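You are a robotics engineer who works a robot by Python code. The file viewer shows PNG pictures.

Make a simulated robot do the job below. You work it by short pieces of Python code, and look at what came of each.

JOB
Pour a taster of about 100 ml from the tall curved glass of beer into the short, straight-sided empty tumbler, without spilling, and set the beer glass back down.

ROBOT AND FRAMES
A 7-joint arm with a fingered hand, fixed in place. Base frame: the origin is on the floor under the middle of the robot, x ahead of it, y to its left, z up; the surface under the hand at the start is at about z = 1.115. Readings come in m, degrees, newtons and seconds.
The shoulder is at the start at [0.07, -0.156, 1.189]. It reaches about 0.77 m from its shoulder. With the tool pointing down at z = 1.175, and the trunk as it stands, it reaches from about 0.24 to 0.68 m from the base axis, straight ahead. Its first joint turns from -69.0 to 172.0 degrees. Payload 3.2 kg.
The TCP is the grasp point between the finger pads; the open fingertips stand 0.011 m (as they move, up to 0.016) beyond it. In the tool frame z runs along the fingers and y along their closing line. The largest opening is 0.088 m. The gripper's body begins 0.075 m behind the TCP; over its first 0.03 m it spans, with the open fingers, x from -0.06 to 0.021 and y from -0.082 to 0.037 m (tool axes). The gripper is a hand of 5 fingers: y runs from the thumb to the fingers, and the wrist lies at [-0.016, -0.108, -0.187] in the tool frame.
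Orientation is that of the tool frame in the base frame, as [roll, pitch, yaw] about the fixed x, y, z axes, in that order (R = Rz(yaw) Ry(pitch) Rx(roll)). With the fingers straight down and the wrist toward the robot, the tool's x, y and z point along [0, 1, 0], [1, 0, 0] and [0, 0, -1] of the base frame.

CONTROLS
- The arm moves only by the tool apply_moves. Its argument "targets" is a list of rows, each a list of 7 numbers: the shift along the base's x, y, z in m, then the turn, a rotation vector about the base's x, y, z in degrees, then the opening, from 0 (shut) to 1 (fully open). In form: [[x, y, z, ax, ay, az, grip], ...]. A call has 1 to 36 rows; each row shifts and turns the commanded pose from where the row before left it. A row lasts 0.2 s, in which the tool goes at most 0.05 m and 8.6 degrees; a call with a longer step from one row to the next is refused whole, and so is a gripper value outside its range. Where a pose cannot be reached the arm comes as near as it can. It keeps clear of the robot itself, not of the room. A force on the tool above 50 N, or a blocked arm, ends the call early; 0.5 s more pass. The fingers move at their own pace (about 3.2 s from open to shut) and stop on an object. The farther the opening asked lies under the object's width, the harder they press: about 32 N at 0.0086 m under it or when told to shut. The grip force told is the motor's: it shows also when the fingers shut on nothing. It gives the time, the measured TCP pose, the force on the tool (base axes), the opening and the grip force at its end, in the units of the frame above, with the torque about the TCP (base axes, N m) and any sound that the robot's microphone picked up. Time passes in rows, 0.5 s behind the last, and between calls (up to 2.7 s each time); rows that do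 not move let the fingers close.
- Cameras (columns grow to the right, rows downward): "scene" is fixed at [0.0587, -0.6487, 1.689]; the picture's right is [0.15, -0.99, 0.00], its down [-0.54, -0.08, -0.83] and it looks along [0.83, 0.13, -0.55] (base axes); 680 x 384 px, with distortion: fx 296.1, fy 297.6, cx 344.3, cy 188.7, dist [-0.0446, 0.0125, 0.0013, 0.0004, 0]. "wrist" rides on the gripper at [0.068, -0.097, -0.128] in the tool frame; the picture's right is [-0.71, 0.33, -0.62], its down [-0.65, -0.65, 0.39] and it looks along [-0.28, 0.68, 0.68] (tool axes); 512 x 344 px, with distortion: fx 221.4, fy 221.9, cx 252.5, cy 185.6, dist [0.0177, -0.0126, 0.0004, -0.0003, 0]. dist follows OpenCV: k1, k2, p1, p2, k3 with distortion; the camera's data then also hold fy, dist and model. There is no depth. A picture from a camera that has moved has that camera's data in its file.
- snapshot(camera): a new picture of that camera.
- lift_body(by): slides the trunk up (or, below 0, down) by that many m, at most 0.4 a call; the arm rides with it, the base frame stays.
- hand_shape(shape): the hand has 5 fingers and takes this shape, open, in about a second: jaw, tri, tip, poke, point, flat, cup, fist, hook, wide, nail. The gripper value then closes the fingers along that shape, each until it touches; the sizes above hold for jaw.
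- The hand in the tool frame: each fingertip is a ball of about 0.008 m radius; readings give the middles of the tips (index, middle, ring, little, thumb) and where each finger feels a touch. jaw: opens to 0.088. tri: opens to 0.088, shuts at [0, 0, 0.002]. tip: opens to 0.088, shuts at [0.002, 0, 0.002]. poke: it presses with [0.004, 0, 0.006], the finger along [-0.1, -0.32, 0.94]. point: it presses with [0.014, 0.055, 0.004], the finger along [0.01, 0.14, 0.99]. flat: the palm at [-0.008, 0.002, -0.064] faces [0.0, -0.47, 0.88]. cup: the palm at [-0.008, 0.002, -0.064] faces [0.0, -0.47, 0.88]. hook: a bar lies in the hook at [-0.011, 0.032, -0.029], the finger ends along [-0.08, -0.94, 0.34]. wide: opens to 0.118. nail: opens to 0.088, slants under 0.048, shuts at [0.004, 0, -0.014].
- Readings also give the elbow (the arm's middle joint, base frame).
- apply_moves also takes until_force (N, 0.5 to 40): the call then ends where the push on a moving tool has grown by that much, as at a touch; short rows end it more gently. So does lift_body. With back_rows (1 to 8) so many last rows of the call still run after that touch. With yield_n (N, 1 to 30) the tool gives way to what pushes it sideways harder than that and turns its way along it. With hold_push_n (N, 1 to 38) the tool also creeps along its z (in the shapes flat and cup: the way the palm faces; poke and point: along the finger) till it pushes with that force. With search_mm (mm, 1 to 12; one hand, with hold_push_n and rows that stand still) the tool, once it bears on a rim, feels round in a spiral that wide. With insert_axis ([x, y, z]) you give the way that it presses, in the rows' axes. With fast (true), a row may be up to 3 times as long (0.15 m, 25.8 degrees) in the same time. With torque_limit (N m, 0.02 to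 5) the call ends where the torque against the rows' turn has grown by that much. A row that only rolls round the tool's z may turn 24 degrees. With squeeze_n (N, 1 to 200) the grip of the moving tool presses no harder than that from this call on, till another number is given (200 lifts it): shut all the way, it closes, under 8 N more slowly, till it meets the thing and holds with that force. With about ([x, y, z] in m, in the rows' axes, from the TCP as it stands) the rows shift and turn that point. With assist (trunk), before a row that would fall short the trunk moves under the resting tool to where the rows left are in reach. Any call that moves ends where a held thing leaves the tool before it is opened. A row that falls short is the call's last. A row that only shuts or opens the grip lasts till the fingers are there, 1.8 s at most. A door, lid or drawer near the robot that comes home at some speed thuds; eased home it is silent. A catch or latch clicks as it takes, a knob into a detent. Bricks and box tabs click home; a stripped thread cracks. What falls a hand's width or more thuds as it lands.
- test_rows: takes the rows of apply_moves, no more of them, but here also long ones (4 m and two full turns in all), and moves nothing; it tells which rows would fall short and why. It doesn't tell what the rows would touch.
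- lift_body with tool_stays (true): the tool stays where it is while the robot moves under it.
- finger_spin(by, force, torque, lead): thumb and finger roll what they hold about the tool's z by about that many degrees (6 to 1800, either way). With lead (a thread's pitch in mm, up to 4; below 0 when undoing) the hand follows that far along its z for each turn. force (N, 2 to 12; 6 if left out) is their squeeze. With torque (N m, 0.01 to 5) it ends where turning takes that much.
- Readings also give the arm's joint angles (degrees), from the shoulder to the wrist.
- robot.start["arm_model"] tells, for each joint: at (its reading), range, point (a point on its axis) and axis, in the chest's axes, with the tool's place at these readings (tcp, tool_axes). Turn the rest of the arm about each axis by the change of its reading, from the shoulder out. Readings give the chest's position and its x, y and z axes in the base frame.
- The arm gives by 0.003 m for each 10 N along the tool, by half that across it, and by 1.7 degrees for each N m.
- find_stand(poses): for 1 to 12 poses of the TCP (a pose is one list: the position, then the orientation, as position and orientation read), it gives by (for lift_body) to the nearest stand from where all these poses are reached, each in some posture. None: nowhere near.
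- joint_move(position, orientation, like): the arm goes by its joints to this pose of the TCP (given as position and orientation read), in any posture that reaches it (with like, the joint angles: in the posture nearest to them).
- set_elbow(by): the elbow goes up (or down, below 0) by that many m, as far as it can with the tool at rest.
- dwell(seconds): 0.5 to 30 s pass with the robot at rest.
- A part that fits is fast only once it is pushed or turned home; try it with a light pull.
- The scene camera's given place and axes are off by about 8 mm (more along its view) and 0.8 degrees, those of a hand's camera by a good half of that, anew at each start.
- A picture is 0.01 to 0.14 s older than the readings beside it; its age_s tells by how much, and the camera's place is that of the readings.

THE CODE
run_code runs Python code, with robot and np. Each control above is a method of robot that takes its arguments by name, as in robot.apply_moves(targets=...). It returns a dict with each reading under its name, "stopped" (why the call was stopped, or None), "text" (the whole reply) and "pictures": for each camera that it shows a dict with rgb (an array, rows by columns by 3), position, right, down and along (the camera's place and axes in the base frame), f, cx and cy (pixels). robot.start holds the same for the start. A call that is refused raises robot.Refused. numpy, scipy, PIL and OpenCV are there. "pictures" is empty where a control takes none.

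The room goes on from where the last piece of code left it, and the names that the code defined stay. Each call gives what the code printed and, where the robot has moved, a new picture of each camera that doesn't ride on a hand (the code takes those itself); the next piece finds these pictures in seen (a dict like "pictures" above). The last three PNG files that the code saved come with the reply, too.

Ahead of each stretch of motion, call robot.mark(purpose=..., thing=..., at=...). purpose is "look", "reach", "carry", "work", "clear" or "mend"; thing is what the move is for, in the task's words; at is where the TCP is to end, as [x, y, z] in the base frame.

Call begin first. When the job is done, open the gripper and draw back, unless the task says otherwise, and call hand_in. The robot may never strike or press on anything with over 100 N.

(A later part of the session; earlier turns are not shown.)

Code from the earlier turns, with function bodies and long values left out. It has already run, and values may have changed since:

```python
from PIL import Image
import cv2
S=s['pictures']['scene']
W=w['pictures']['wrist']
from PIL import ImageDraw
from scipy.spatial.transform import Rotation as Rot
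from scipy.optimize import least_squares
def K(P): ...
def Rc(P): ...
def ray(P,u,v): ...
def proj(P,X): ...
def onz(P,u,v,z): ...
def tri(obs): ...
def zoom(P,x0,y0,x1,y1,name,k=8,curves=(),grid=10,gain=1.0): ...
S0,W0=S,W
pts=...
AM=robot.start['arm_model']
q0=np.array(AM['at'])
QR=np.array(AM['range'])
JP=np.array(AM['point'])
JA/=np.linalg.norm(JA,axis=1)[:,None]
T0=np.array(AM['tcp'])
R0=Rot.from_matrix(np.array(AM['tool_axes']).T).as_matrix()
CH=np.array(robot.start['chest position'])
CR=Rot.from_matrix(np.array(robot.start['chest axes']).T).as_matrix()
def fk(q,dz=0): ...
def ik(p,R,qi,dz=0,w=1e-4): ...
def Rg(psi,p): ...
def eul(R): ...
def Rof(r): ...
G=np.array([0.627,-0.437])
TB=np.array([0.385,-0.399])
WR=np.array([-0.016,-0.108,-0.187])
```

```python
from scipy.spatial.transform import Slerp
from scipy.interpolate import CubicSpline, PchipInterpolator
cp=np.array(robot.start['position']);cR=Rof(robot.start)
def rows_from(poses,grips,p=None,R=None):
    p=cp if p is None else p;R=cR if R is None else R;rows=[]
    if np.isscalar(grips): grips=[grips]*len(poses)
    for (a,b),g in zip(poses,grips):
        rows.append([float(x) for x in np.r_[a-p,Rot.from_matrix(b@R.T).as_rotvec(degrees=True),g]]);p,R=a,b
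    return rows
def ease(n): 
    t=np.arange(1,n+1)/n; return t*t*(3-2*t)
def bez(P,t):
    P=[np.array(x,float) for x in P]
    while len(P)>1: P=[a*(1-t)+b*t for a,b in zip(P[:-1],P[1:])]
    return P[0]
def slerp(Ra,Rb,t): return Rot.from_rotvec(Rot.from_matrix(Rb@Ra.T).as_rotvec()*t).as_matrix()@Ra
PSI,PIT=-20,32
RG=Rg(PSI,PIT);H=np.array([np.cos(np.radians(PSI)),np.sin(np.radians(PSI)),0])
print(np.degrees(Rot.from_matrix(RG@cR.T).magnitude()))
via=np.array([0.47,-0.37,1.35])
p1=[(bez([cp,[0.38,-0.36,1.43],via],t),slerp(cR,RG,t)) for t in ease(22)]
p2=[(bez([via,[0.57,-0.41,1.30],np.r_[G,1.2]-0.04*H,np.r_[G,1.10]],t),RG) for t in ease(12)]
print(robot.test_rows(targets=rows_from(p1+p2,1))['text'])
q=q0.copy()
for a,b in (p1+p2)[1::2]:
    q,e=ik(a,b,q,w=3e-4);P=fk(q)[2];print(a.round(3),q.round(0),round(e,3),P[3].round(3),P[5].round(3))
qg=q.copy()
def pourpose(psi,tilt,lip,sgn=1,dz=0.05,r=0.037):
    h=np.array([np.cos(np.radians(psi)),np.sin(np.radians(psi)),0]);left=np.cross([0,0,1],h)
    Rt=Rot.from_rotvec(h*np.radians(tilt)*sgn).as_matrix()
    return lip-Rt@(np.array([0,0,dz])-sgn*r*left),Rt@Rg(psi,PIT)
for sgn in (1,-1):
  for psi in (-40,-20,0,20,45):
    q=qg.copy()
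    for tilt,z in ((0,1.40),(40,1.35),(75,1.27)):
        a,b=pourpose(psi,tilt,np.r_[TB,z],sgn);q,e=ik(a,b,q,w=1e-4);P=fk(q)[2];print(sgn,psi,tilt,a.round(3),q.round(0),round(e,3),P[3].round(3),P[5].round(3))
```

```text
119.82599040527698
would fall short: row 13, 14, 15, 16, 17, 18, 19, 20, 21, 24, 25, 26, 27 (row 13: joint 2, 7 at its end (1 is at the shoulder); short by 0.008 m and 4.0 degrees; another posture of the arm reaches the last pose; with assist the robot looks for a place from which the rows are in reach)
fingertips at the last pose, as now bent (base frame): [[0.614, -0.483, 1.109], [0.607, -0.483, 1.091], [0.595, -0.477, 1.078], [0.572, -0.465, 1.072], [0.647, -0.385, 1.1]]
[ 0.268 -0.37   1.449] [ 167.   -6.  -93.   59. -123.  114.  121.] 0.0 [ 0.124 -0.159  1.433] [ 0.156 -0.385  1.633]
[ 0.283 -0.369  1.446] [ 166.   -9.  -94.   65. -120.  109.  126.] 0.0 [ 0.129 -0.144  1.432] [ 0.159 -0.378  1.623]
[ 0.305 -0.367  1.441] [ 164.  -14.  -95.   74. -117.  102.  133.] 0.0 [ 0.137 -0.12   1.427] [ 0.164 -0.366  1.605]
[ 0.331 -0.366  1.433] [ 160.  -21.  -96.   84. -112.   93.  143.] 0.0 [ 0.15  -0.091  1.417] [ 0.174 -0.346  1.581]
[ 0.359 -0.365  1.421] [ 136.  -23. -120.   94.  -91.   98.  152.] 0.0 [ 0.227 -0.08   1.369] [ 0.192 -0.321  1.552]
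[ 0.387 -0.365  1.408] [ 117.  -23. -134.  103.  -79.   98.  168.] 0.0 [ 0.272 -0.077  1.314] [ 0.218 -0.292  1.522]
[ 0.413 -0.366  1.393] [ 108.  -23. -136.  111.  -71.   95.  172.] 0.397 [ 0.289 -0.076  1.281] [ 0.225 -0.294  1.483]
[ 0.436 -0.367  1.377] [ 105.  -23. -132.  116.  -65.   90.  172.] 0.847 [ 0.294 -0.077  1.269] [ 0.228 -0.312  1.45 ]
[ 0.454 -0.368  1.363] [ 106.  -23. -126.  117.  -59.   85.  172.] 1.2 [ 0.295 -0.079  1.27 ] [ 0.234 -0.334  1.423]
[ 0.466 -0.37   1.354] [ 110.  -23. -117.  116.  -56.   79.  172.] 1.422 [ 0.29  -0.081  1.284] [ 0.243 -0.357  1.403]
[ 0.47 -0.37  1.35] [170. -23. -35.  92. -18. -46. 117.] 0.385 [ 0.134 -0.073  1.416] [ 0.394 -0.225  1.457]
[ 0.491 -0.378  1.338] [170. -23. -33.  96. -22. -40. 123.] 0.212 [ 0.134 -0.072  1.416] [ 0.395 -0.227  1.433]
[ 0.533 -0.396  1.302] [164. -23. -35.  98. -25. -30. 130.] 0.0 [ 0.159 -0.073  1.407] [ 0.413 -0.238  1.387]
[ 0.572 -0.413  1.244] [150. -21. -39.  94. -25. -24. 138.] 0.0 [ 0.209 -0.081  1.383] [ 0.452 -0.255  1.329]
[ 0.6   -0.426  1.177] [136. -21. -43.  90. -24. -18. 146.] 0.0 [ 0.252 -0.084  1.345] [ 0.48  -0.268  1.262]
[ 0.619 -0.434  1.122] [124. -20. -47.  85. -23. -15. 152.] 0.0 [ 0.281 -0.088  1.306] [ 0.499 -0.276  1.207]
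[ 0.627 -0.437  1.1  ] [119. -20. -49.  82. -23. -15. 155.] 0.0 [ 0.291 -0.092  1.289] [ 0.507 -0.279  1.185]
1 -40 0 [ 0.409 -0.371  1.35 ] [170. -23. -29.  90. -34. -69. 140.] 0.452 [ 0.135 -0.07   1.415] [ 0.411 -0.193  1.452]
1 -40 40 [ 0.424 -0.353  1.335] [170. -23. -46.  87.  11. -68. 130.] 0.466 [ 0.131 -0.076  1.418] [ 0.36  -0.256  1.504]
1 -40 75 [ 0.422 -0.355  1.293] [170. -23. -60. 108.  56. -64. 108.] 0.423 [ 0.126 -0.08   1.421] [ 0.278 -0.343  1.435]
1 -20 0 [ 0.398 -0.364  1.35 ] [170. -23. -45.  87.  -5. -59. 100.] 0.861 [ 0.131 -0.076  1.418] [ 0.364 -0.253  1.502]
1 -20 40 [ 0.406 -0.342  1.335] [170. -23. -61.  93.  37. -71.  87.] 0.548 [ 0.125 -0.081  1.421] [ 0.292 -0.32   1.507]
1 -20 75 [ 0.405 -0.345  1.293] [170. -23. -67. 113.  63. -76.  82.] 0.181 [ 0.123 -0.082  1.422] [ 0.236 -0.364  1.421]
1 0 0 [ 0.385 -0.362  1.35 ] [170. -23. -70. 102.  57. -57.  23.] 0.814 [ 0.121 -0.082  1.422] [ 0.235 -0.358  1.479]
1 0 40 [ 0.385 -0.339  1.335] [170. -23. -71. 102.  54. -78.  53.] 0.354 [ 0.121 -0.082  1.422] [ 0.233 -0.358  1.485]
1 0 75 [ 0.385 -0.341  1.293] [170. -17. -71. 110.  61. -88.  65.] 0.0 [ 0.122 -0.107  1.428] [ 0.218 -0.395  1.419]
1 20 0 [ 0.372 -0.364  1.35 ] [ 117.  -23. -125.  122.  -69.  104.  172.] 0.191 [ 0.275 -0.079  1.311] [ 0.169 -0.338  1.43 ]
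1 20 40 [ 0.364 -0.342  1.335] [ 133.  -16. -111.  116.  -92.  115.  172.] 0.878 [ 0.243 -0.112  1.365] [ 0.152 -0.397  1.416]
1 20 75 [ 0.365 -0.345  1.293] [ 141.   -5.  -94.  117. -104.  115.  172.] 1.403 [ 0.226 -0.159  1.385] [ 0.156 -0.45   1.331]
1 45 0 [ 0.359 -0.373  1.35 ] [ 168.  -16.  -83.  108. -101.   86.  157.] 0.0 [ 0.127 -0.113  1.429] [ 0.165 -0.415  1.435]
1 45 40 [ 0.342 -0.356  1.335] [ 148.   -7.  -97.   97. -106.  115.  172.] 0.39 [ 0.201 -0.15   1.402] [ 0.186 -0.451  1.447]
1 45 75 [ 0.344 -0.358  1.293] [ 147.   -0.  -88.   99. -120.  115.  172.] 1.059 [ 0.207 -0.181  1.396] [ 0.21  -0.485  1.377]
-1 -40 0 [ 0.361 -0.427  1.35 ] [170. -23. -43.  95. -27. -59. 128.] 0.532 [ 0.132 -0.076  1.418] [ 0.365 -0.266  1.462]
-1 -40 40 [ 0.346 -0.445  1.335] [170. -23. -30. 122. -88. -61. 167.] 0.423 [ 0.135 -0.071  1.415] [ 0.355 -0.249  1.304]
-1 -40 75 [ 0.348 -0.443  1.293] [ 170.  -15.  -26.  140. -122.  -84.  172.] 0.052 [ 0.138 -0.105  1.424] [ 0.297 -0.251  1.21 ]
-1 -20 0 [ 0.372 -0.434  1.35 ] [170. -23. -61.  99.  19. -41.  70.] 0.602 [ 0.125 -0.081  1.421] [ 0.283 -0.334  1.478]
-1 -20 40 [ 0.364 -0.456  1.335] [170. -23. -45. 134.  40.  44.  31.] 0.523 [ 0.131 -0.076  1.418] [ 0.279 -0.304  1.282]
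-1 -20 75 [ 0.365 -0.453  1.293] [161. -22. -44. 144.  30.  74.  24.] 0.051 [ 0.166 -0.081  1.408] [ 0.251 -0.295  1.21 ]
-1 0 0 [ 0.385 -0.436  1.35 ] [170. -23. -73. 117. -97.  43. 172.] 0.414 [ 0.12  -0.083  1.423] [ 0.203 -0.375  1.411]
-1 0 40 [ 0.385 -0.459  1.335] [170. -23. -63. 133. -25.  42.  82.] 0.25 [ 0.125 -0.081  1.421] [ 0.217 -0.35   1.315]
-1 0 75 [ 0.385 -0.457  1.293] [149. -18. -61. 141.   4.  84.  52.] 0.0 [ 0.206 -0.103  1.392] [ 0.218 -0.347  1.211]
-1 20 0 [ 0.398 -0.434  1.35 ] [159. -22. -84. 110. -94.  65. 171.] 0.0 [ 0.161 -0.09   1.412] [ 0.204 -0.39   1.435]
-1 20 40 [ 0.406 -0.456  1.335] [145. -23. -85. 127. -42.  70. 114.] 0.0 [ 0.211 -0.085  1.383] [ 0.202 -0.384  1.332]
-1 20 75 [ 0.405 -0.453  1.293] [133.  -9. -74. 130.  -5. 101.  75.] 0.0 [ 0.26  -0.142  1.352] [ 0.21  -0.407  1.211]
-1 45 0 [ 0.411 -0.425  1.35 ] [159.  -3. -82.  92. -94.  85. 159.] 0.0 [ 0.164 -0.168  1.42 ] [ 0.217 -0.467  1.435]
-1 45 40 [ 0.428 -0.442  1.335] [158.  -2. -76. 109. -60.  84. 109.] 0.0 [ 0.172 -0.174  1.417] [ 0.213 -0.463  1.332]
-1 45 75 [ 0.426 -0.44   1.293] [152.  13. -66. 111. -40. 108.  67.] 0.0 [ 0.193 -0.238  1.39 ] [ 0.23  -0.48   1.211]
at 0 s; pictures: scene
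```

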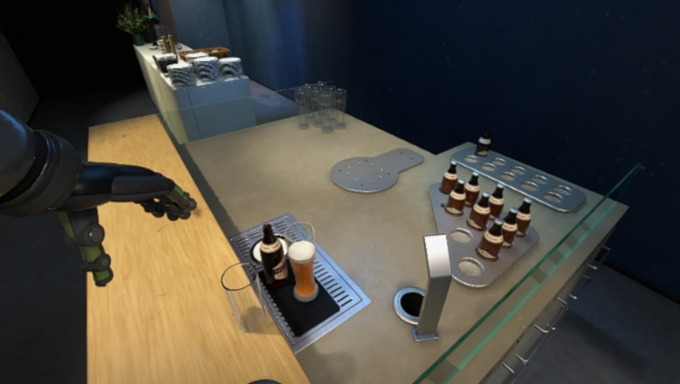

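```python
def rodr(a,th):
    Kx=np.array([[0,-a[2],a[1]],[a[2],0,-a[0]],[-a[1],a[0],0]]);return np.eye(3)+np.sin(th)*Kx+(1-np.cos(th))*Kx@Kx
def fkj(q,dz=0):
    R=CR.copy();t=CH+[0,0,dz];P=np.zeros((7,3));A=np.zeros((7,3))
    for i in range(7):
        P[i]=R@JP[i]+t;A[i]=R@JA[i]
        Ri=rodr(JA[i],np.radians(q[i]-q0[i]));t=R@(JP[i]-Ri@JP[i])+t;R=R@Ri
    p=R@T0+t
    return p,R@R0,P,np.vstack([np.cross(A,p-P).T,A.T])
def wrap(q): 
    m=QR.mean(1);return (q-m+180)%360-180+m
def solve_fix(p,R,q,j,dz=0,it=25):
    q=q.copy();idx=[i for i in range(7) if i!=j]
    for _ in range(it):
        a,b,P,J=fkj(q,dz);e=np.r_[p-a,cv2.Rodrigues(R@b.T)[0][:,0]]
        if np.linalg.norm(e)<1e-4: return wrap(q),P
        Jr=J[:,idx];d=np.degrees(np.linalg.solve(Jr.T@Jr+1e-6*np.eye(6),Jr.T@e));m=np.abs(d).max()
        q[idx]+=d*min(1,30/m)
    return None,None
def swivel(P):
    s,e,w=P[1],P[3],P[5];n=(w-s)/np.linalg.norm(w-s);u=np.array([0,0,1.])-n[2]*n;u/=np.linalg.norm(u);v=np.cross(n,u)
    return np.degrees(np.arctan2((e-s)@v,(e-s)@u))   # 0 up, +90 out to the right
def allsol(p,R,dz=0,sw=range(-30,181,15)):
    out=[];w=p+R@(R0.T@(JP[5]-T0));s=fkj(q0,dz)[2][1]
    for a in sw:
        def f(x):
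            P=fkj(np.r_[x,0,0,0],dz)[2];return np.r_[P[5]-w,((swivel(P)-a+180)%360-180)*.003]
        for seed in ([150-a*.6,20,-90+a*.5,80],[150-a*.6-180,160,90+a*.5,80]):
            r=least_squares(f,seed,method='lm')
            if np.linalg.norm(r.fun)>1e-3: continue
            for sd in ([-90,60,90],[90,-60,-90]):
                def g(y): return cv2.Rodrigues(fkj(np.r_[r.x,y],dz)[1]@R.T)[0][:,0]
                r2=least_squares(g,sd,method='lm')
                if np.linalg.norm(r2.fun)<1e-3: break
            y=r2.x
            for yy in (y,np.array([y[0]+180,-y[1],y[2]+180])):
                yy=least_squares(g,yy,method='lm').x
                q=wrap(np.r_[r.x,yy]);m=min((q-QR[:,0]).min(),(QR[:,1]-q).min())
                if m>0 and not any(np.abs(q-o[1]).max()<1 for o in out): out.append((a,q,m,fkj(q,dz)[2]))
    return out
def segclear(a,b,c=TB,ztop=1.252,r=0.034):
    X=a+(b-a)*np.linspace(0,1,30)[:,None]
    dr=np.maximum(np.linalg.norm(X[:,:2]-c,axis=1)-r,0);dzz=np.maximum(X[:,2]-ztop,0);return np.hypot(dr,dzz).min()
def show(name,p,R,**k):
    print('--',name,np.round(p,3))
    for a,q,m,P in allsol(p,R,**k):
        if P[3][2]>1.16: print(a,q.round(0),round(m),'elb',P[3].round(3),'clr',round(segclear(P[3],P[5]),3))
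print(swivel(fkj(q0)[2]))
show('start',cp,cR)
show('grasp',np.r_[G,1.10],RG)
show('grasp-10',np.r_[G,1.10],Rg(-10,32))
show('lift',np.r_[G,1.36],Rg(-10,32))
for sgn,psi in ((1,0),(1,20),(-1,20),(-1,45)):
    for tilt,z in ((0,1.40),(75,1.27)):
        show(f'{sgn} {psi} {tilt}',*pourpose(psi,tilt,np.r_[TB,z],sgn))
```

```text
-125.   88. -145.  -68.  160.] 3 elb [ 0.189 -0.371  1.231] clr 0.038
90 [ 89.  69.  90.  88.  26.  73. -29.] 42 elb [ 0.187 -0.377  1.187] clr 0.036
90 [  89.   69.   90.   88. -154.  -73.  151.] 10 elb [ 0.187 -0.377  1.187] clr 0.036
-- lift [ 0.627 -0.437  1.36 ]
-30 [147.  -5. -43.  60.  -4. -36. 102.] 18 elb [ 0.224 -0.151  1.386] clr 0.207
-15 [152.   1. -30.  60. -26. -38. 113.] 18 elb [ 0.21  -0.174  1.395] clr 0.205
-15 [152.   1. -30.  60. 154.  38. -67.] 10 elb [ 0.21  -0.174  1.395] clr 0.205
0 [155.   9. -18.  60. -46. -42. 121.] 15 elb [ 0.198 -0.201  1.399] clr 0.202
0 [155.   9. -18.  60. 134.  42. -59.] 15 elb [ 0.198 -0.201  1.399] clr 0.202
15 [157.  17.  -6.  60. -63. -48. 127.] 13 elb [ 0.19  -0.229  1.395] clr 0.197
15 [157.  17.  -6.  60. 117.  48. -53.] 13 elb [ 0.19  -0.229  1.395] clr 0.197
30 [156.  25.   7.  60. -78. -54. 130.] 14 elb [ 0.187 -0.256  1.386] clr 0.189
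30 [156.  25.   7.  60. 102.  54. -50.] 14 elb [ 0.187 -0.256  1.386] clr 0.189
45 [154.  33.  21.  60. -92. -61. 131.] 16 elb [ 0.187 -0.281  1.37 ] clr 0.177
45 [154.  33.  21.  60.  88.  61. -50.] 16 elb [ 0.187 -0.281  1.37 ] clr 0.177
60 [ 149.   40.   36.   60. -105.  -68.  129.] 21 elb [ 0.193 -0.302  1.35 ] clr 0.163
60 [149.  40.  36.  60.  75.  68. -51.] 21 elb [ 0.193 -0.302  1.35 ] clr 0.163
60 [ -31.  140. -144.   60. -105.  -68.  129.] 3 elb [ 0.193 -0.302  1.35 ] clr 0.163
60 [ -31.  140. -144.   60.   75.   68.  -51.] 3 elb [ 0.193 -0.302  1.35 ] clr 0.163
75 [ 142.   46.   54.   60. -117.  -74.  127.] 28 elb [ 0.202 -0.317  1.327] clr 0.146
75 [142.  46.  54.  60.  63.  74. -53.] 28 elb [ 0.202 -0.317  1.327] clr 0.146
75 [ -39.  134. -126.   60. -117.  -74.  127.] 13 elb [ 0.202 -0.317  1.327] clr 0.146
75 [ -39.  134. -126.   60.   63.   74.  -53.] 13 elb [ 0.202 -0.317  1.327] clr 0.146
90 [ 131.   49.   75.   60. -130.  -80.  123.] 34 elb [ 0.214 -0.326  1.302] clr 0.127
90 [131.  49.  75.  60.  50.  80. -57.] 35 elb [ 0.214 -0.326  1.302] clr 0.127
90 [ -49.  131. -105.   60. -130.  -80.  123.] 16 elb [ 0.214 -0.326  1.302] clr 0.127
90 [ -49.  131. -105.   60.   50.   80.  -57.] 16 elb [ 0.214 -0.326  1.302] clr 0.127
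105 [ -62.  130.  -83.   60. -143.  -84.  118.] 4 elb [ 0.229 -0.327  1.277] clr 0.109
105 [-62. 130. -83.  60.  37.  84. -62.] 4 elb [ 0.229 -0.327  1.277] clr 0.109
105 [ 118.   50.   97.   60. -143.  -84.  118.] 21 elb [ 0.229 -0.327  1.277] clr 0.109
105 [118.  50.  97.  60.  37.  84. -62.] 31 elb [ 0.229 -0.327  1.277] clr 0.109
120 [ 106.   47.  118.   60. -156.  -88.  112.] 8 elb [ 0.246 -0.321  1.254] clr 0.095
120 [106.  47. 118.  60.  24.  88. -68.] 27 elb [ 0.246 -0.321  1.254] clr 0.095
-- 1 0 0 [ 0.385 -0.362  1.35 ]
-- 1 0 75 [ 0.385 -0.341  1.293]
-30 [ 161.  -20.  -79.  110. -112.   95. -118.] 3 elb [ 0.157 -0.098  1.416] clr 0.214
-30 [161. -20. -79. 110.  68. -95.  62.] 3 elb [ 0.157 -0.098  1.416] clr 0.213
105 [ 76. 119. 144. 110. -53. -80. 148.] 3 elb [-0.025 -0.381  1.236] clr 0.213
105 [ 76. 119. 144. 110. 127.  80. -32.] 3 elb [-0.025 -0.381  1.236] clr 0.214
120 [ 98. 109. 130. 110. -63. -90. 154.] 17 elb [ 0.009 -0.397  1.198] clr 0.211
120 [ 98. 109. 130. 110. 117.  90. -27.] 17 elb [ 0.009 -0.397  1.198] clr 0.211
-- 1 20 0 [ 0.372 -0.364  1.35 ]
120 [ 95. 111. 143. 123. -95. -84. 101.] 4 elb [-0.006 -0.393  1.205] clr 0.257
120 [ 95. 111. 143. 123.  85.  84. -79.] 4 elb [-0.006 -0.393  1.205] clr 0.257
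135 [ 134.  103.  110.  123. -104.  -96.   99.] 19 elb [ 0.044 -0.403  1.176] clr 0.243
135 [134. 103. 110. 123.  76.  96. -81.] 19 elb [ 0.044 -0.403  1.176] clr 0.243
135 [ -46.   77.  -70.  123. -104.  -96.   99.] 19 elb [ 0.044 -0.403  1.176] clr 0.243
135 [-46.  77. -70. 123.  76.  96. -81.] 19 elb [ 0.044 -0.403  1.176] clr 0.243
-- 1 20 75 [ 0.365 -0.345  1.293]
-30 [ 156.   -7.  -81.   97. -115.  110. -135.] 5 elb [ 0.175 -0.154  1.416] clr 0.212
-30 [ 156.   -7.  -81.   97.   65. -110.   45.] 5 elb [ 0.175 -0.154  1.416] clr 0.212
-15 [ 168.   -4.  -71.   98. -125.  101. -129.] 2 elb [ 0.13  -0.165  1.431] clr 0.214
-15 [ 168.   -4.  -71.   98.   55. -101.   51.] 2 elb [ 0.13  -0.165  1.431] clr 0.213
60 [ 37. 147. 143.  97.  -4. -79.  95.] 0 elb [-0.032 -0.306  1.36 ] clr 0.213
75 [ 46. 137. 146.  97. -17. -80. 105.] 1 elb [-0.037 -0.337  1.323] clr 0.213
75 [ 46. 137. 146.  97. 163.  80. -75.] 1 elb [-0.037 -0.337  1.323] clr 0.214
105 [ 70. 116. 145.  98. -40. -90. 123.] 2 elb [-0.012 -0.385  1.243] clr 0.213
105 [ 70. 116. 145.  98. 140.  90. -57.] 2 elb [-0.012 -0.385  1.243] clr 0.213
-- -1 20 0 [ 0.398 -0.434  1.35 ]
-30 [161. -21. -82. 110. -96.  63. 172.] 0 elb [ 0.152 -0.091  1.416] clr 0.235
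-30 [161. -21. -82. 110.  84. -63.  -8.] 2 elb [ 0.152 -0.091  1.416] clr 0.235
120 [ 91. 110. 139. 110. -96. -77.  90.] 8 elb [ 0.002 -0.395  1.208] clr 0.232
120 [ 91. 110. 139. 110.  84.  77. -90.] 8 elb [ 0.002 -0.395  1.208] clr 0.232
135 [ 131.  102.  108.  110. -106.  -88.   88.] 27 elb [ 0.044 -0.404  1.177] clr 0.222
135 [131. 102. 108. 110.  74.  88. -92.] 27 elb [ 0.044 -0.404  1.177] clr 0.222
135 [ -49.   78.  -72.  110. -106.  -88.   88.] 17 elb [ 0.044 -0.404  1.177] clr 0.222
135 [-49.  78. -72. 110.  74.  88. -92.] 17 elb [ 0.044 -0.404  1.177] clr 0.222
-- -1 20 75 [ 0.405 -0.453  1.293]
-30 [149.  -3. -67. 130. -17.  98.  61.] 14 elb [ 0.209 -0.166  1.396] clr 0.141
-30 [ 149.   -3.  -67.  130.  163.  -98. -119.] 1 elb [ 0.209 -0.166  1.396] clr 0.141
-15 [162.   3. -63. 130. -27.  93.  50.] 8 elb [ 0.16  -0.192  1.419] clr 0.141
-15 [ 162.    3.  -63.  130.  153.  -93. -130.] 8 elb [ 0.16  -0.192  1.419] clr 0.141
60 [ 51. 143. 112. 130. -58.  50.   4.] 4 elb [-0.065 -0.326  1.311] clr 0.141
75 [ 69. 138. 105. 130. -61.  40.  -5.] 9 elb [-0.083 -0.341  1.256] clr 0.141
90 [ 88. 136.  95. 130. -60.  29. -16.] 11 elb [-0.088 -0.349  1.196] clr 0.141
90 [ 88. 136.  95. 130. 120. -29. 164.] 8 elb [-0.088 -0.349  1.196] clr 0.141
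-- -1 45 0 [ 0.411 -0.425  1.35 ]
-30 [156.  -4. -84.  92. -91.  87. 159.] 13 elb [ 0.174 -0.167  1.416] clr 0.229
-30 [156.  -4. -84.  92.  89. -87. -21.] 14 elb [ 0.174 -0.167  1.416] clr 0.229
-15 [ 168.   -1.  -74.   92. -103.   77.  161.] 2 elb [ 0.131 -0.176  1.43 ] clr 0.234
-15 [168.  -1. -74.  92.  77. -77. -19.] 2 elb [ 0.131 -0.176  1.43 ] clr 0.234
75 [ 45. 138. 147.  92. -23. -50.  35.] 0 elb [-0.034 -0.334  1.329] clr 0.235
75 [  45.  138.  147.   92.  157.   50. -145.] 0 elb [-0.034 -0.334  1.329] clr 0.235
150 [   8.   79. -123.   92.  -93.  -91.   61.] 24 elb [ 0.089 -0.404  1.167] clr 0.204
150 [   8.   79. -123.   92.   87.   91. -119.] 24 elb [ 0.089 -0.404  1.167] clr 0.204
-- -1 45 75 [ 0.426 -0.44   1.293]
-30 [144.  10. -69. 111. -32. 112.  73.] 3 elb [ 0.22  -0.225  1.376] clr 0.124
-30 [ 144.   10.  -69.  111.  148. -112. -107.] 3 elb [ 0.22  -0.225  1.376] clr 0.124
-15 [156.  16. -65. 111. -45. 105.  64.] 10 elb [ 0.175 -0.246  1.397] clr 0.136
-15 [ 156.   16.  -65.  111.  135. -105. -116.] 10 elb [ 0.175 -0.246  1.397] clr 0.136
0 [169.  22. -62. 111. -56.  96.  56.] 1 elb [ 0.127 -0.269  1.404] clr 0.141
0 [ 169.   22.  -62.  111.  124.  -96. -124.] 1 elb [ 0.127 -0.269  1.404] clr 0.141
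30 [ 15. 145. 120. 111. -76.  76.  47.] 2 elb [ 0.034 -0.317  1.376] clr 0.141
30 [  15.  145.  120.  111.  104.  -76. -133.] 2 elb [ 0.034 -0.317  1.376] clr 0.141
45 [ 30. 139. 118. 111. -85.  65.  45.] 8 elb [-0.003 -0.337  1.343] clr 0.141
45 [  30.  139.  118.  111.   95.  -65. -135.] 8 elb [-0.003 -0.337  1.343] clr 0.141
60 [ 47. 133. 113. 111. -95.  54.  45.] 14 elb [-0.032 -0.354  1.3  ] clr 0.141
60 [  47.  133.  113.  111.   85.  -54. -135.] 14 elb [-0.032 -0.354  1.3  ] clr 0.141
75 [  66.  129.  105.  111. -107.   43.   48.] 18 elb [-0.049 -0.366  1.251] clr 0.141
75 [  66.  129.  105.  111.   73.  -43. -132.] 18 elb [-0.049 -0.366  1.251] clr 0.141
90 [  87.  126.   95.  111. -123.   33.   56.] 21 elb [-0.054 -0.372  1.197] clr 0.141
90 [  87.  126.   95.  111.   57.  -33. -124.] 21 elb [-0.054 -0.372  1.197] clr 0.141
at 0 s; pictures: none, as the robot has not moved
```

```python
def marg(q): return min((q-QR[:,0]).min(),(QR[:,1]-q).min())
def best(p,R,qs,dz=0,q1s=range(168,119,-3)):
    b=(-99,None);q=np.array(qs,float)
    for a in q1s:
        q[0]=a;s,P=solve_fix(p,R,q,0,dz)
        if s is None: continue
        q=s.copy()
        if marg(s)>b[0]: b=(marg(s),s.copy())
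    return b
def pourpose2(psi,tilt,lip,az=-90,dz=0.05,r=0.037,pit=None):
    pit=PIT if pit is None else pit
    d=np.array([np.cos(np.radians(psi+az)),np.sin(np.radians(psi+az)),0])
    Rt=Rot.from_rotvec(np.cross([0,0,1],d)*np.radians(tilt)).as_matrix()
    return lip-0.014*d-Rt@(np.array([0,0,dz])+r*d),Rt@Rg(psi,pit)
for az in (-90,-105,-120):
  for psi in (0,10,20,30,40):
    for dz in (0,0.025):
        o=[best(*pourpose2(psi,t,np.r_[TB,z],az),[160,-10,-80,100,65,-100,50],dz) for t,z in ((45,1.31),(62,1.272),(78,1.27))]
        print(az,psi,dz,[round(x[0],1) for x in o],o[1][1].round(0),o[2][1].round(0))
for i in range(3):
    r=robot.dwell(seconds=3);print(r['force'],r['wrist_torque'])
print(r['text'])
```

```text
-90 0 0 [np.float64(-11.7), np.float64(-3.8), np.float64(3.0)] [ 120.  -27. -114.  119.   92. -116.   50.] [165. -20. -75. 111.  66. -94.  65.]
-90 0 0.025 [np.float64(-14.3), np.float64(-5.8), np.float64(3.3)] [ 120.  -29. -110.  123.   92. -113.   47.] [165. -20. -73. 116.  67. -91.  62.]
-90 10 0 [np.float64(-3.6), np.float64(0.7), np.float64(8.5)] [168. -22. -73. 114.  61. -88.  48.] [ 159.  -15.  -80.  106.   67. -105.   55.]
-90 10 0.025 [np.float64(-6.1), np.float64(1.1), np.float64(8.7)] [168. -22. -72. 119.  62. -85.  44.] [ 159.  -14.  -78.  110.   67. -101.   52.]
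-90 20 0 [np.float64(-0.3), np.float64(6.3), np.float64(6.9)] [162. -17. -79. 109.  62. -98.  37.] [ 162.   -7.  -77.   99.   61. -108.   49.]
-90 20 0.025 [np.float64(-0.0), np.float64(6.7), np.float64(8.2)] [162. -16. -77. 113.  62. -95.  34.] [ 159.   -7.  -78.  103.   62. -107.   45.]
-90 30 0 [np.float64(5.0), np.float64(9.3), np.float64(3.9)] [ 159.  -10.  -81.  102.   60. -106.   28.] [ 165.    1.  -73.   91.   53. -111.   45.]
-90 30 0.025 [np.float64(5.0), np.float64(11.0), np.float64(5.4)] [ 159.  -10.  -79.  107.   60. -102.   25.] [ 162.    0.  -74.   96.   55. -110.   40.]
-90 40 0 [np.float64(9.6), np.float64(6.6), np.float64(0.9)] [ 162.   -2.  -77.   95.   54. -108.   22.] [ 168.    9.  -67.   83.   45. -114.   42.]
-90 40 0.025 [np.float64(11.0), np.float64(8.2), np.float64(2.8)] [ 159.   -3.  -78.   99.   55. -107.   18.] [ 165.    8.  -68.   87.   47. -112.   37.]
-105 0 0 [np.float64(-18.6), np.float64(-12.8), np.float64(-5.6)] [168. -36. -69. 130.  81. -71.  52.] [ 120.  -29. -109.  127.  110. -114.   65.]
-105 0 0.025 [np.float64(-19.9), np.float64(-11.9), np.float64(-4.8)] [168. -35. -67. 134.  84. -69.  48.] [168. -28. -70. 131.  85. -77.  56.]
-105 10 0 [np.float64(-10.1), np.float64(-4.4), np.float64(1.9)] [ 120.  -27. -110.  127.  104. -115.   44.] [168. -21. -74. 122.  79. -88.  54.]
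-105 10 0.025 [np.float64(-12.0), np.float64(-4.1), np.float64(2.3)] [168. -27. -71. 130.  79. -77.  39.] [165. -21. -74. 126.  81. -88.  49.]
-105 20 0 [np.float64(-2.3), np.float64(2.0), np.float64(8.0)] [168. -20. -74. 121.  73. -87.  36.] [ 162.  -15.  -78.  116.   78. -100.   46.]
-105 20 0.025 [np.float64(-2.8), np.float64(3.1), np.float64(9.0)] [165. -20. -75. 125.  76. -87.  31.] [ 159.  -14.  -79.  119.   79. -100.   42.]
-105 30 0 [np.float64(2.1), np.float64(8.8), np.float64(7.9)] [ 159.  -14.  -81.  115.   74. -102.   27.] [ 162.   -7.  -78.  108.   72. -107.   41.]
-105 30 0.025 [np.float64(2.7), np.float64(9.9), np.float64(8.3)] [159. -13. -79. 118.  74. -99.  23.] [ 159.   -6.  -78.  112.   74. -107.   36.]
-105 40 0 [np.float64(9.4), np.float64(8.0), np.float64(4.3)] [ 162.   -6.  -78.  107.   68. -106.   21.] [ 165.    1.  -74.  100.   65. -111.   37.]
-105 40 0.025 [np.float64(9.9), np.float64(10.3), np.float64(5.1)] [ 159.   -5.  -79.  111.   69. -105.   17.] [ 162.    2.  -75.  103.   66. -110.   32.]
-120 0 0 [np.float64(-22.9), np.float64(-18.1), np.float64(-14.2)] [168. -41. -63. 140. 104. -60.  42.] [168. -37. -64. 140. 109. -66.  50.]
-120 0 0.025 [np.float64(-22.5), np.float64(-16.2), np.float64(-11.9)] [168. -39. -60. 143. 109. -59.  35.] [168. -35. -61. 143. 113. -66.  43.]
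-120 10 0 [np.float64(-16.2), np.float64(-10.2), np.float64(-5.9)] [168. -33. -67. 138.  98. -71.  34.] [168. -29. -69. 137. 102. -77.  44.]
-120 10 0.025 [np.float64(-15.3), np.float64(-7.9), np.float64(-3.3)] [168. -31. -65. 141. 102. -69.  28.] [168. -26. -66. 139. 104. -76.  38.]
-120 20 0 [np.float64(-7.3), np.float64(-1.7), np.float64(2.0)] [168. -25. -71. 133.  92. -80.  27.] [168. -20. -72. 131.  94. -86.  39.]
-120 20 0.025 [np.float64(-7.0), np.float64(0.8), np.float64(4.4)] [168. -22. -69. 136.  94. -79.  22.] [165. -19. -71. 134.  97. -88.  34.]
-120 30 0 [np.float64(0.1), np.float64(5.3), np.float64(9.0)] [162. -18. -77. 127.  89. -94.  22.] [ 159.  -14.  -78.  124.   93. -102.   35.]
-120 30 0.025 [np.float64(1.6), np.float64(7.6), np.float64(11.0)] [162. -15. -75. 130.  89. -92.  17.] [ 159.  -12.  -76.  127.   92. -101.   30.]
-120 40 0 [np.float64(7.3), np.float64(11.0), np.float64(7.8)] [ 159.  -10.  -79.  119.   84. -104.   17.] [ 162.   -5.  -76.  117.   84. -107.   31.]
-120 40 0.025 [np.float64(8.1), np.float64(11.0), np.float64(8.0)] [ 159.   -8.  -77.  122.   84. -101.   12.] [ 162.   -3.  -75.  119.   83. -105.   26.]
[0.0, 0.1, 0.3] [-0.03, -0.02, -0.01]
[-0.3, 0.4, -1.0] [0.02, -0.02, -0.02]
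[-0.6, 0.1, -0.4] [0.0, 0.01, -0.04]
time_s: 9.0
position: [0.2631, -0.3702, 1.4498]
orientation: [-180.0, -0.1, 90.0]
force: [-0.6, 0.1, -0.4]
mean force: [0.05, -0.04, -0.09]
wrist_torque: [0.0, 0.01, -0.04]
finger_gap: 0.088
gripper_force: 0.1
shape: jaw
fingertips: [[0.0096, 0.0502, -0.001], [-0.01, 0.0527, 0.0031], [-0.028, 0.0506, -0.0008], [-0.0458, 0.0473, -0.0195], [0.0006, -0.0526, 0.0013]]
joint angles: [167.7, -5.2, -92.4, 57.6, -123.5, 115.2, 118.9]
elbow: [0.1198, -0.1598, 1.4327]
trunk travel left (down, up): [-0.814, 0.026]
chest position: [0.0004, -0.0011, 1.1883]
chest axes: [[1.0, 0.0, 0.0001], [0.0, 1.0, 0.0014], [-0.0001, -0.0014, 1.0]]
at 9 s; pictures: scene
```

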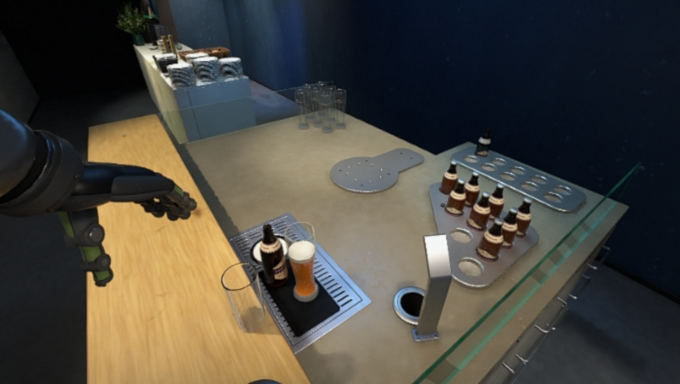

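```python
def show2(name,p,R,**k):
    print('--',name,np.round(p,3))
    for a,q,m,P in allsol(p,R,sw=range(-45,61,15),**k):
        if q[5]<0 and q[1]<90: print(a,q.round(0),round(m),'elb',P[3].round(3),'clr',round(segclear(P[3],P[5]),3))
show2('grasp-20',np.r_[G,1.10],Rg(-20,32))
show2('grasp-15',np.r_[G,1.10],Rg(-15,32))
show2('pre',np.r_[G,1.23]-0.06*H,Rg(-20,32))
show2('lift',np.r_[G,1.36],Rg(-20,32))
```

```text
-- grasp-20 [ 0.627 -0.437  1.1  ]
-45 [122. -17. -44.  82. -36. -16. 164.] 6 elb [ 0.288 -0.101  1.299] clr 0.136
60 [ 125.   52.   39.   82. -134.  -73.  171.] 1 elb [ 0.22  -0.34   1.266] clr 0.058
-- grasp-15 [ 0.627 -0.437  1.1  ]
-45 [123. -17. -45.  86. -44.  -9. 169.] 3 elb [ 0.286 -0.102  1.303] clr 0.12
-30 [ 130.   -8.  -33.   86.  -76.  -17. -170.] 2 elb [ 0.276 -0.134  1.33 ] clr 0.118
-15 [ 135.    1.  -23.   86.  -90.  -26. -167.] 5 elb [ 0.264 -0.172  1.346] clr 0.113
0 [ 139.   12.  -13.   86. -101.  -35. -169.] 3 elb [ 0.251 -0.213  1.352] clr 0.103
60 [ 129.   55.   35.   86. -136.  -68.  170.] 2 elb [ 0.207 -0.348  1.269] clr 0.051
-- pre [ 0.571 -0.416  1.23 ]
-30 [152. -17. -34.  96. -41. -24. 151.] 6 elb [ 0.205 -0.097  1.391] clr 0.137
-15 [158.  -7. -23.  96. -64. -32. 163.] 9 elb [ 0.188 -0.138  1.409] clr 0.137
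0 [162.   5. -14.  96. -79. -42. 169.] 3 elb [ 0.173 -0.183  1.415] clr 0.137
15 [164.  17.  -6.  96. -91. -52. 170.] 2 elb [ 0.163 -0.229  1.409] clr 0.135
30 [ 164.   29.    3.   96. -101.  -62.  169.] 3 elb [ 0.157 -0.273  1.391] clr 0.13
45 [ 162.   41.   13.   96. -111.  -72.  166.] 6 elb [ 0.155 -0.312  1.364] clr 0.12
60 [ 156.   52.   26.   96. -121.  -81.  161.] 11 elb [ 0.159 -0.343  1.328] clr 0.107
-- lift [ 0.627 -0.437  1.36 ]
-45 [137.  -9. -54.  52.   2. -47. 110.] 14 elb [ 0.251 -0.138  1.36 ] clr 0.214
-30 [143.  -4. -40.  52. -18. -48. 118.] 19 elb [ 0.239 -0.154  1.373] clr 0.214
-15 [146.   2. -26.  52. -36. -50. 125.] 24 elb [ 0.229 -0.175  1.381] clr 0.211
0 [149.   8. -13.  52. -53. -54. 131.] 21 elb [ 0.22  -0.198  1.384] clr 0.206
15 [150.  15.  -0.  52. -69. -60. 134.] 20 elb [ 0.215 -0.221  1.381] clr 0.199
30 [149.  22.  13.  52. -83. -65. 136.] 21 elb [ 0.214 -0.244  1.373] clr 0.189
45 [146.  29.  27.  52. -97. -71. 136.] 24 elb [ 0.215 -0.265  1.36 ] clr 0.177
60 [ 141.   35.   43.   52. -110.  -77.  134.] 29 elb [ 0.221 -0.282  1.344] clr 0.162
at 9 s; pictures: none, as the robot has not moved
```

```python
for pit in (28,32,36):
  for psi in (-30,-25,-20,-15):
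    o=[best(np.r_[G,z],Rg(psi,pit),[125,-17,-44,85,-30,-20,155],0,range(150,105,-2)) for z in (1.09,1.105,1.2)]
    print(pit,psi,[round(float(x[0]),1) for x in o],o[1][1].round(0))
HB=np.array([[x,y,z] for x in(-.061,.024) for y in(-.077,0,.077) for z in(-.09,.005)]+[[.068,-.097,-.128]])
def handclear(p,R):
    X=p+HB@R.T;dr=np.maximum(np.linalg.norm(X[:,:2]-TB,axis=1)-.034,0);return np.hypot(dr,np.maximum(X[:,2]-1.252,0)).min()
pre=np.array([0.535,-0.40,1.315])
m,qp=best(pre,RG,[152,-17,-34,96,-41,-24,151]);print(m,qp.round(0))
for t in np.linspace(0,1,11):
    a,b,P,_=fkj(q0+(qp-q0)*t);print(a.round(3),round(handclear(a,b),3),round(segclear(P[5],a),3))
```

```text
28 -30 [3.7, 3.6, 10.7] [116. -19. -48.  75. -29. -29. 168.]
28 -25 [7.5, 4.9, 9.6] [ 134.   10.  -10.   80.  -94.  -47. -167.]
28 -20 [13.0, 9.7, 9.4] [ 134.    2.  -20.   84.  -91.  -34. -162.]
28 -15 [21.8, 17.9, 10.1] [ 134.   -2.  -25.   88.  -98.  -25. -154.]
32 -30 [6.0, 7.8, 15.0] [120. -15. -42.  73. -33. -32. 164.]
32 -25 [5.4, 7.1, 15.2] [122. -16. -42.  78. -36. -25. 165.]
32 -20 [5.1, 5.7, 15.9] [122. -17. -45.  82. -34. -16. 162.]
32 -15 [7.8, 4.8, 16.3] [122. -18. -47.  86. -31.  -8. 158.]
36 -30 [11.1, 11.4, 20.0] [122. -12. -38.  70. -32. -36. 158.]
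36 -25 [10.3, 10.9, 19.6] [126. -10. -35.  76. -41. -30. 161.]
36 -20 [10.4, 10.5, 21.3] [126. -13. -39.  80. -37. -21. 157.]
36 -15 [9.0, 11.3, 21.2] [128. -12. -39.  83. -43. -15. 159.]
3.0085949568002803 [165. -20. -33.  96. -28. -32. 131.]
[ 0.264 -0.367  1.451] 0.194 0.218
[ 0.335 -0.376  1.467] 0.211 0.216
[ 0.399 -0.376  1.493] 0.201 0.241
[ 0.451 -0.374  1.522] 0.214 0.273
[ 0.49  -0.376  1.547] 0.223 0.3
[ 0.518 -0.383  1.56 ] 0.229 0.294
[ 0.538 -0.397  1.553] 0.226 0.269
[ 0.55  -0.412  1.523] 0.203 0.244
[ 0.556 -0.422  1.47 ] 0.165 0.218
[ 0.552 -0.419  1.398] 0.128 0.178
[ 0.535 -0.4    1.315] 0.06 0.125
at 9 s; pictures: none, as the robot has not moved
```

```python
PSI,PIT=-20,33
RG=Rg(PSI,PIT)
pre=np.array([0.556,-0.411,1.275])
m,qp=best(pre,RG,[152,-17,-34,96,-41,-24,151]);print(m,qp.round(0))
robot.mark(purpose='reach',thing='tall curved glass of beer',at=[0.627,-0.437,1.10])
robot.hand_shape(shape='wide')
r=robot.joint_move(position=pre.tolist(),orientation=eul(RG).tolist(),like=qp.tolist())
cp,cR=pre.copy(),RG.copy()
print(r['text'])
W1=robot.snapshot(camera='wrist')['pictures']['wrist'];S1=robot.snapshot(camera='scene')['pictures']['scene'];r1=r
Image.fromarray(W1['rgb']).resize((1280,860),Image.LANCZOS).save('w.png')
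zoom(S1,120,100,380,350,'a.png',k=4,grid=20)
```

```text
8.0 [162. -12. -27.  94. -46. -33. 146.]
time_s: 14.2
position: [0.5553, -0.4119, 1.276]
orientation: [-179.8, -56.9, -20.2]
force: [0.2, 0.3, 0.1]
wrist_torque: [0.01, 0.03, -0.02]
finger_gap: 0.1177
gripper_force: 0.1
shape: wide
fingertips: [[0.0085, 0.0646, -0.0108], [-0.009, 0.067, -0.0055], [-0.0284, 0.0663, -0.0106], [-0.0483, 0.06, -0.0317], [0.0005, -0.0677, -0.0038]]
joint angles: [161.5, -13.3, -28.5, 94.4, -43.3, -32.3, 143.9]
elbow: [0.1689, -0.1131, 1.4117]
trunk travel left (down, up): [-0.814, 0.026]
chest position: [0.0014, -0.0002, 1.1888]
chest axes: [[1.0, 0.0, -0.0005], [0.0, 1.0, 0.0011], [0.0005, -0.0011, 1.0]]
at 14 s; pictures: scene, w.png, a.png
```

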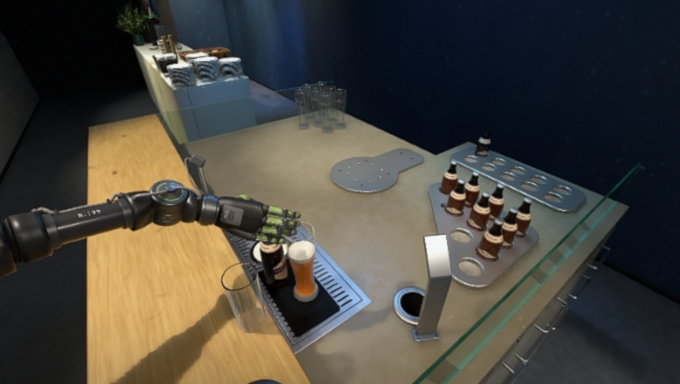

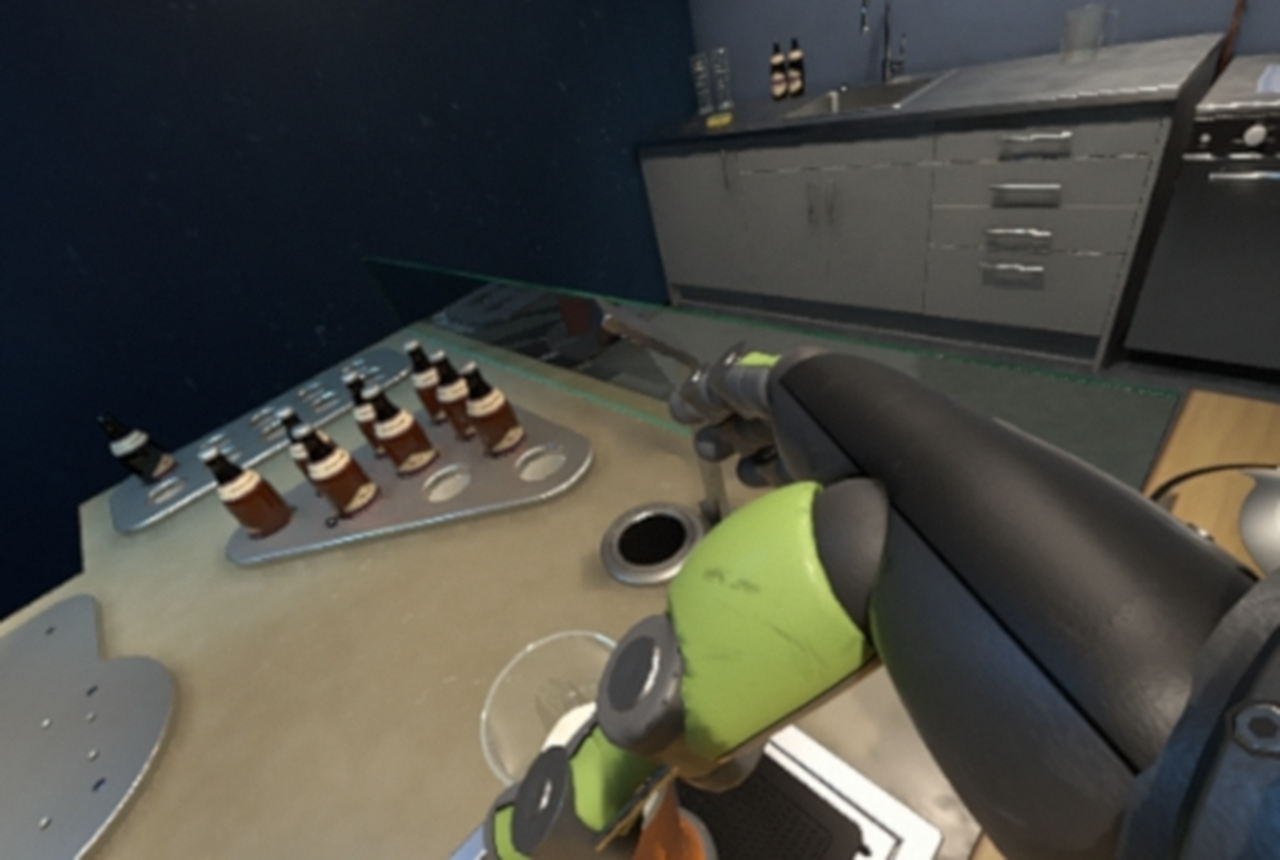

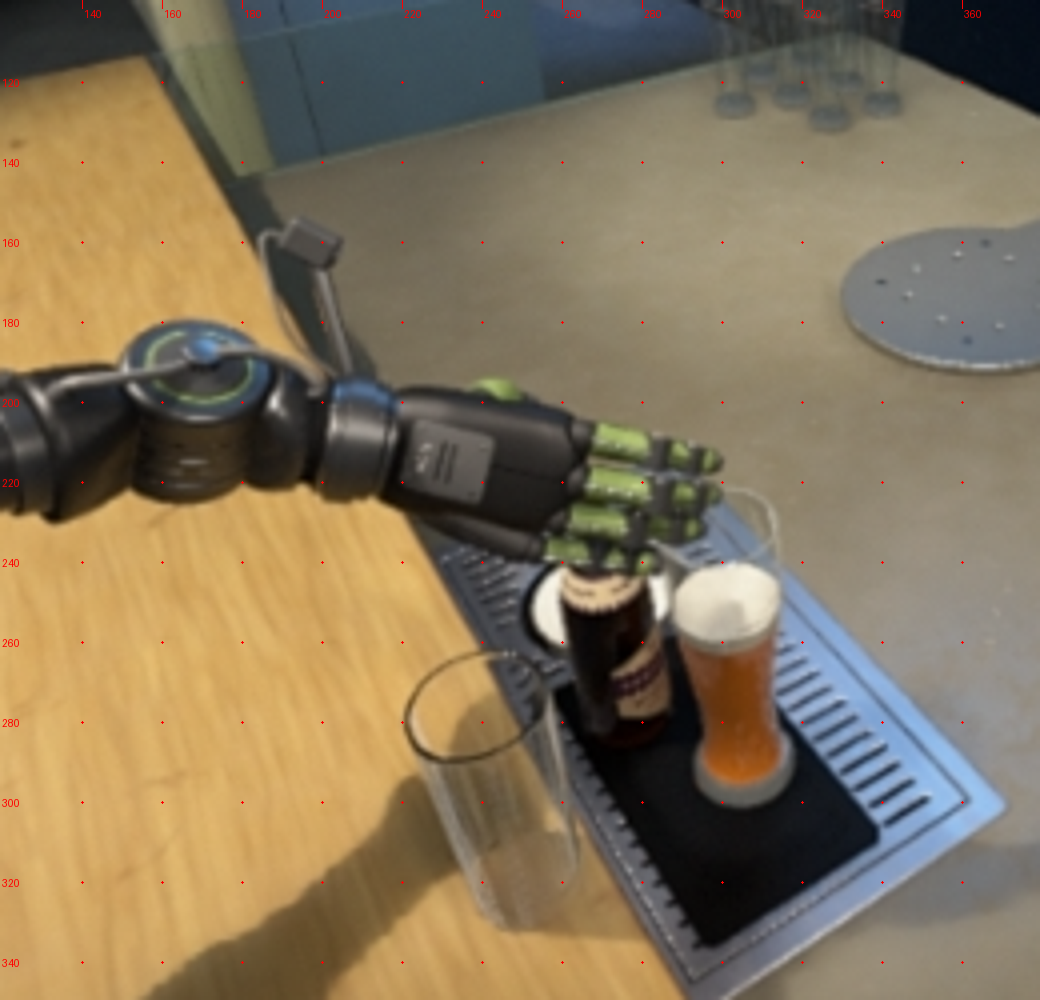

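```python
zoom(S0,320,125,560,345,'a.png',k=6,grid=10)
zoom(W1,0,120,290,344,'b.png',k=5,grid=10)
zoom(W0,245,90,325,160,'c.png',k=10,grid=10)
```

```text
at 14 s; pictures: a.png, b.png, c.png
```

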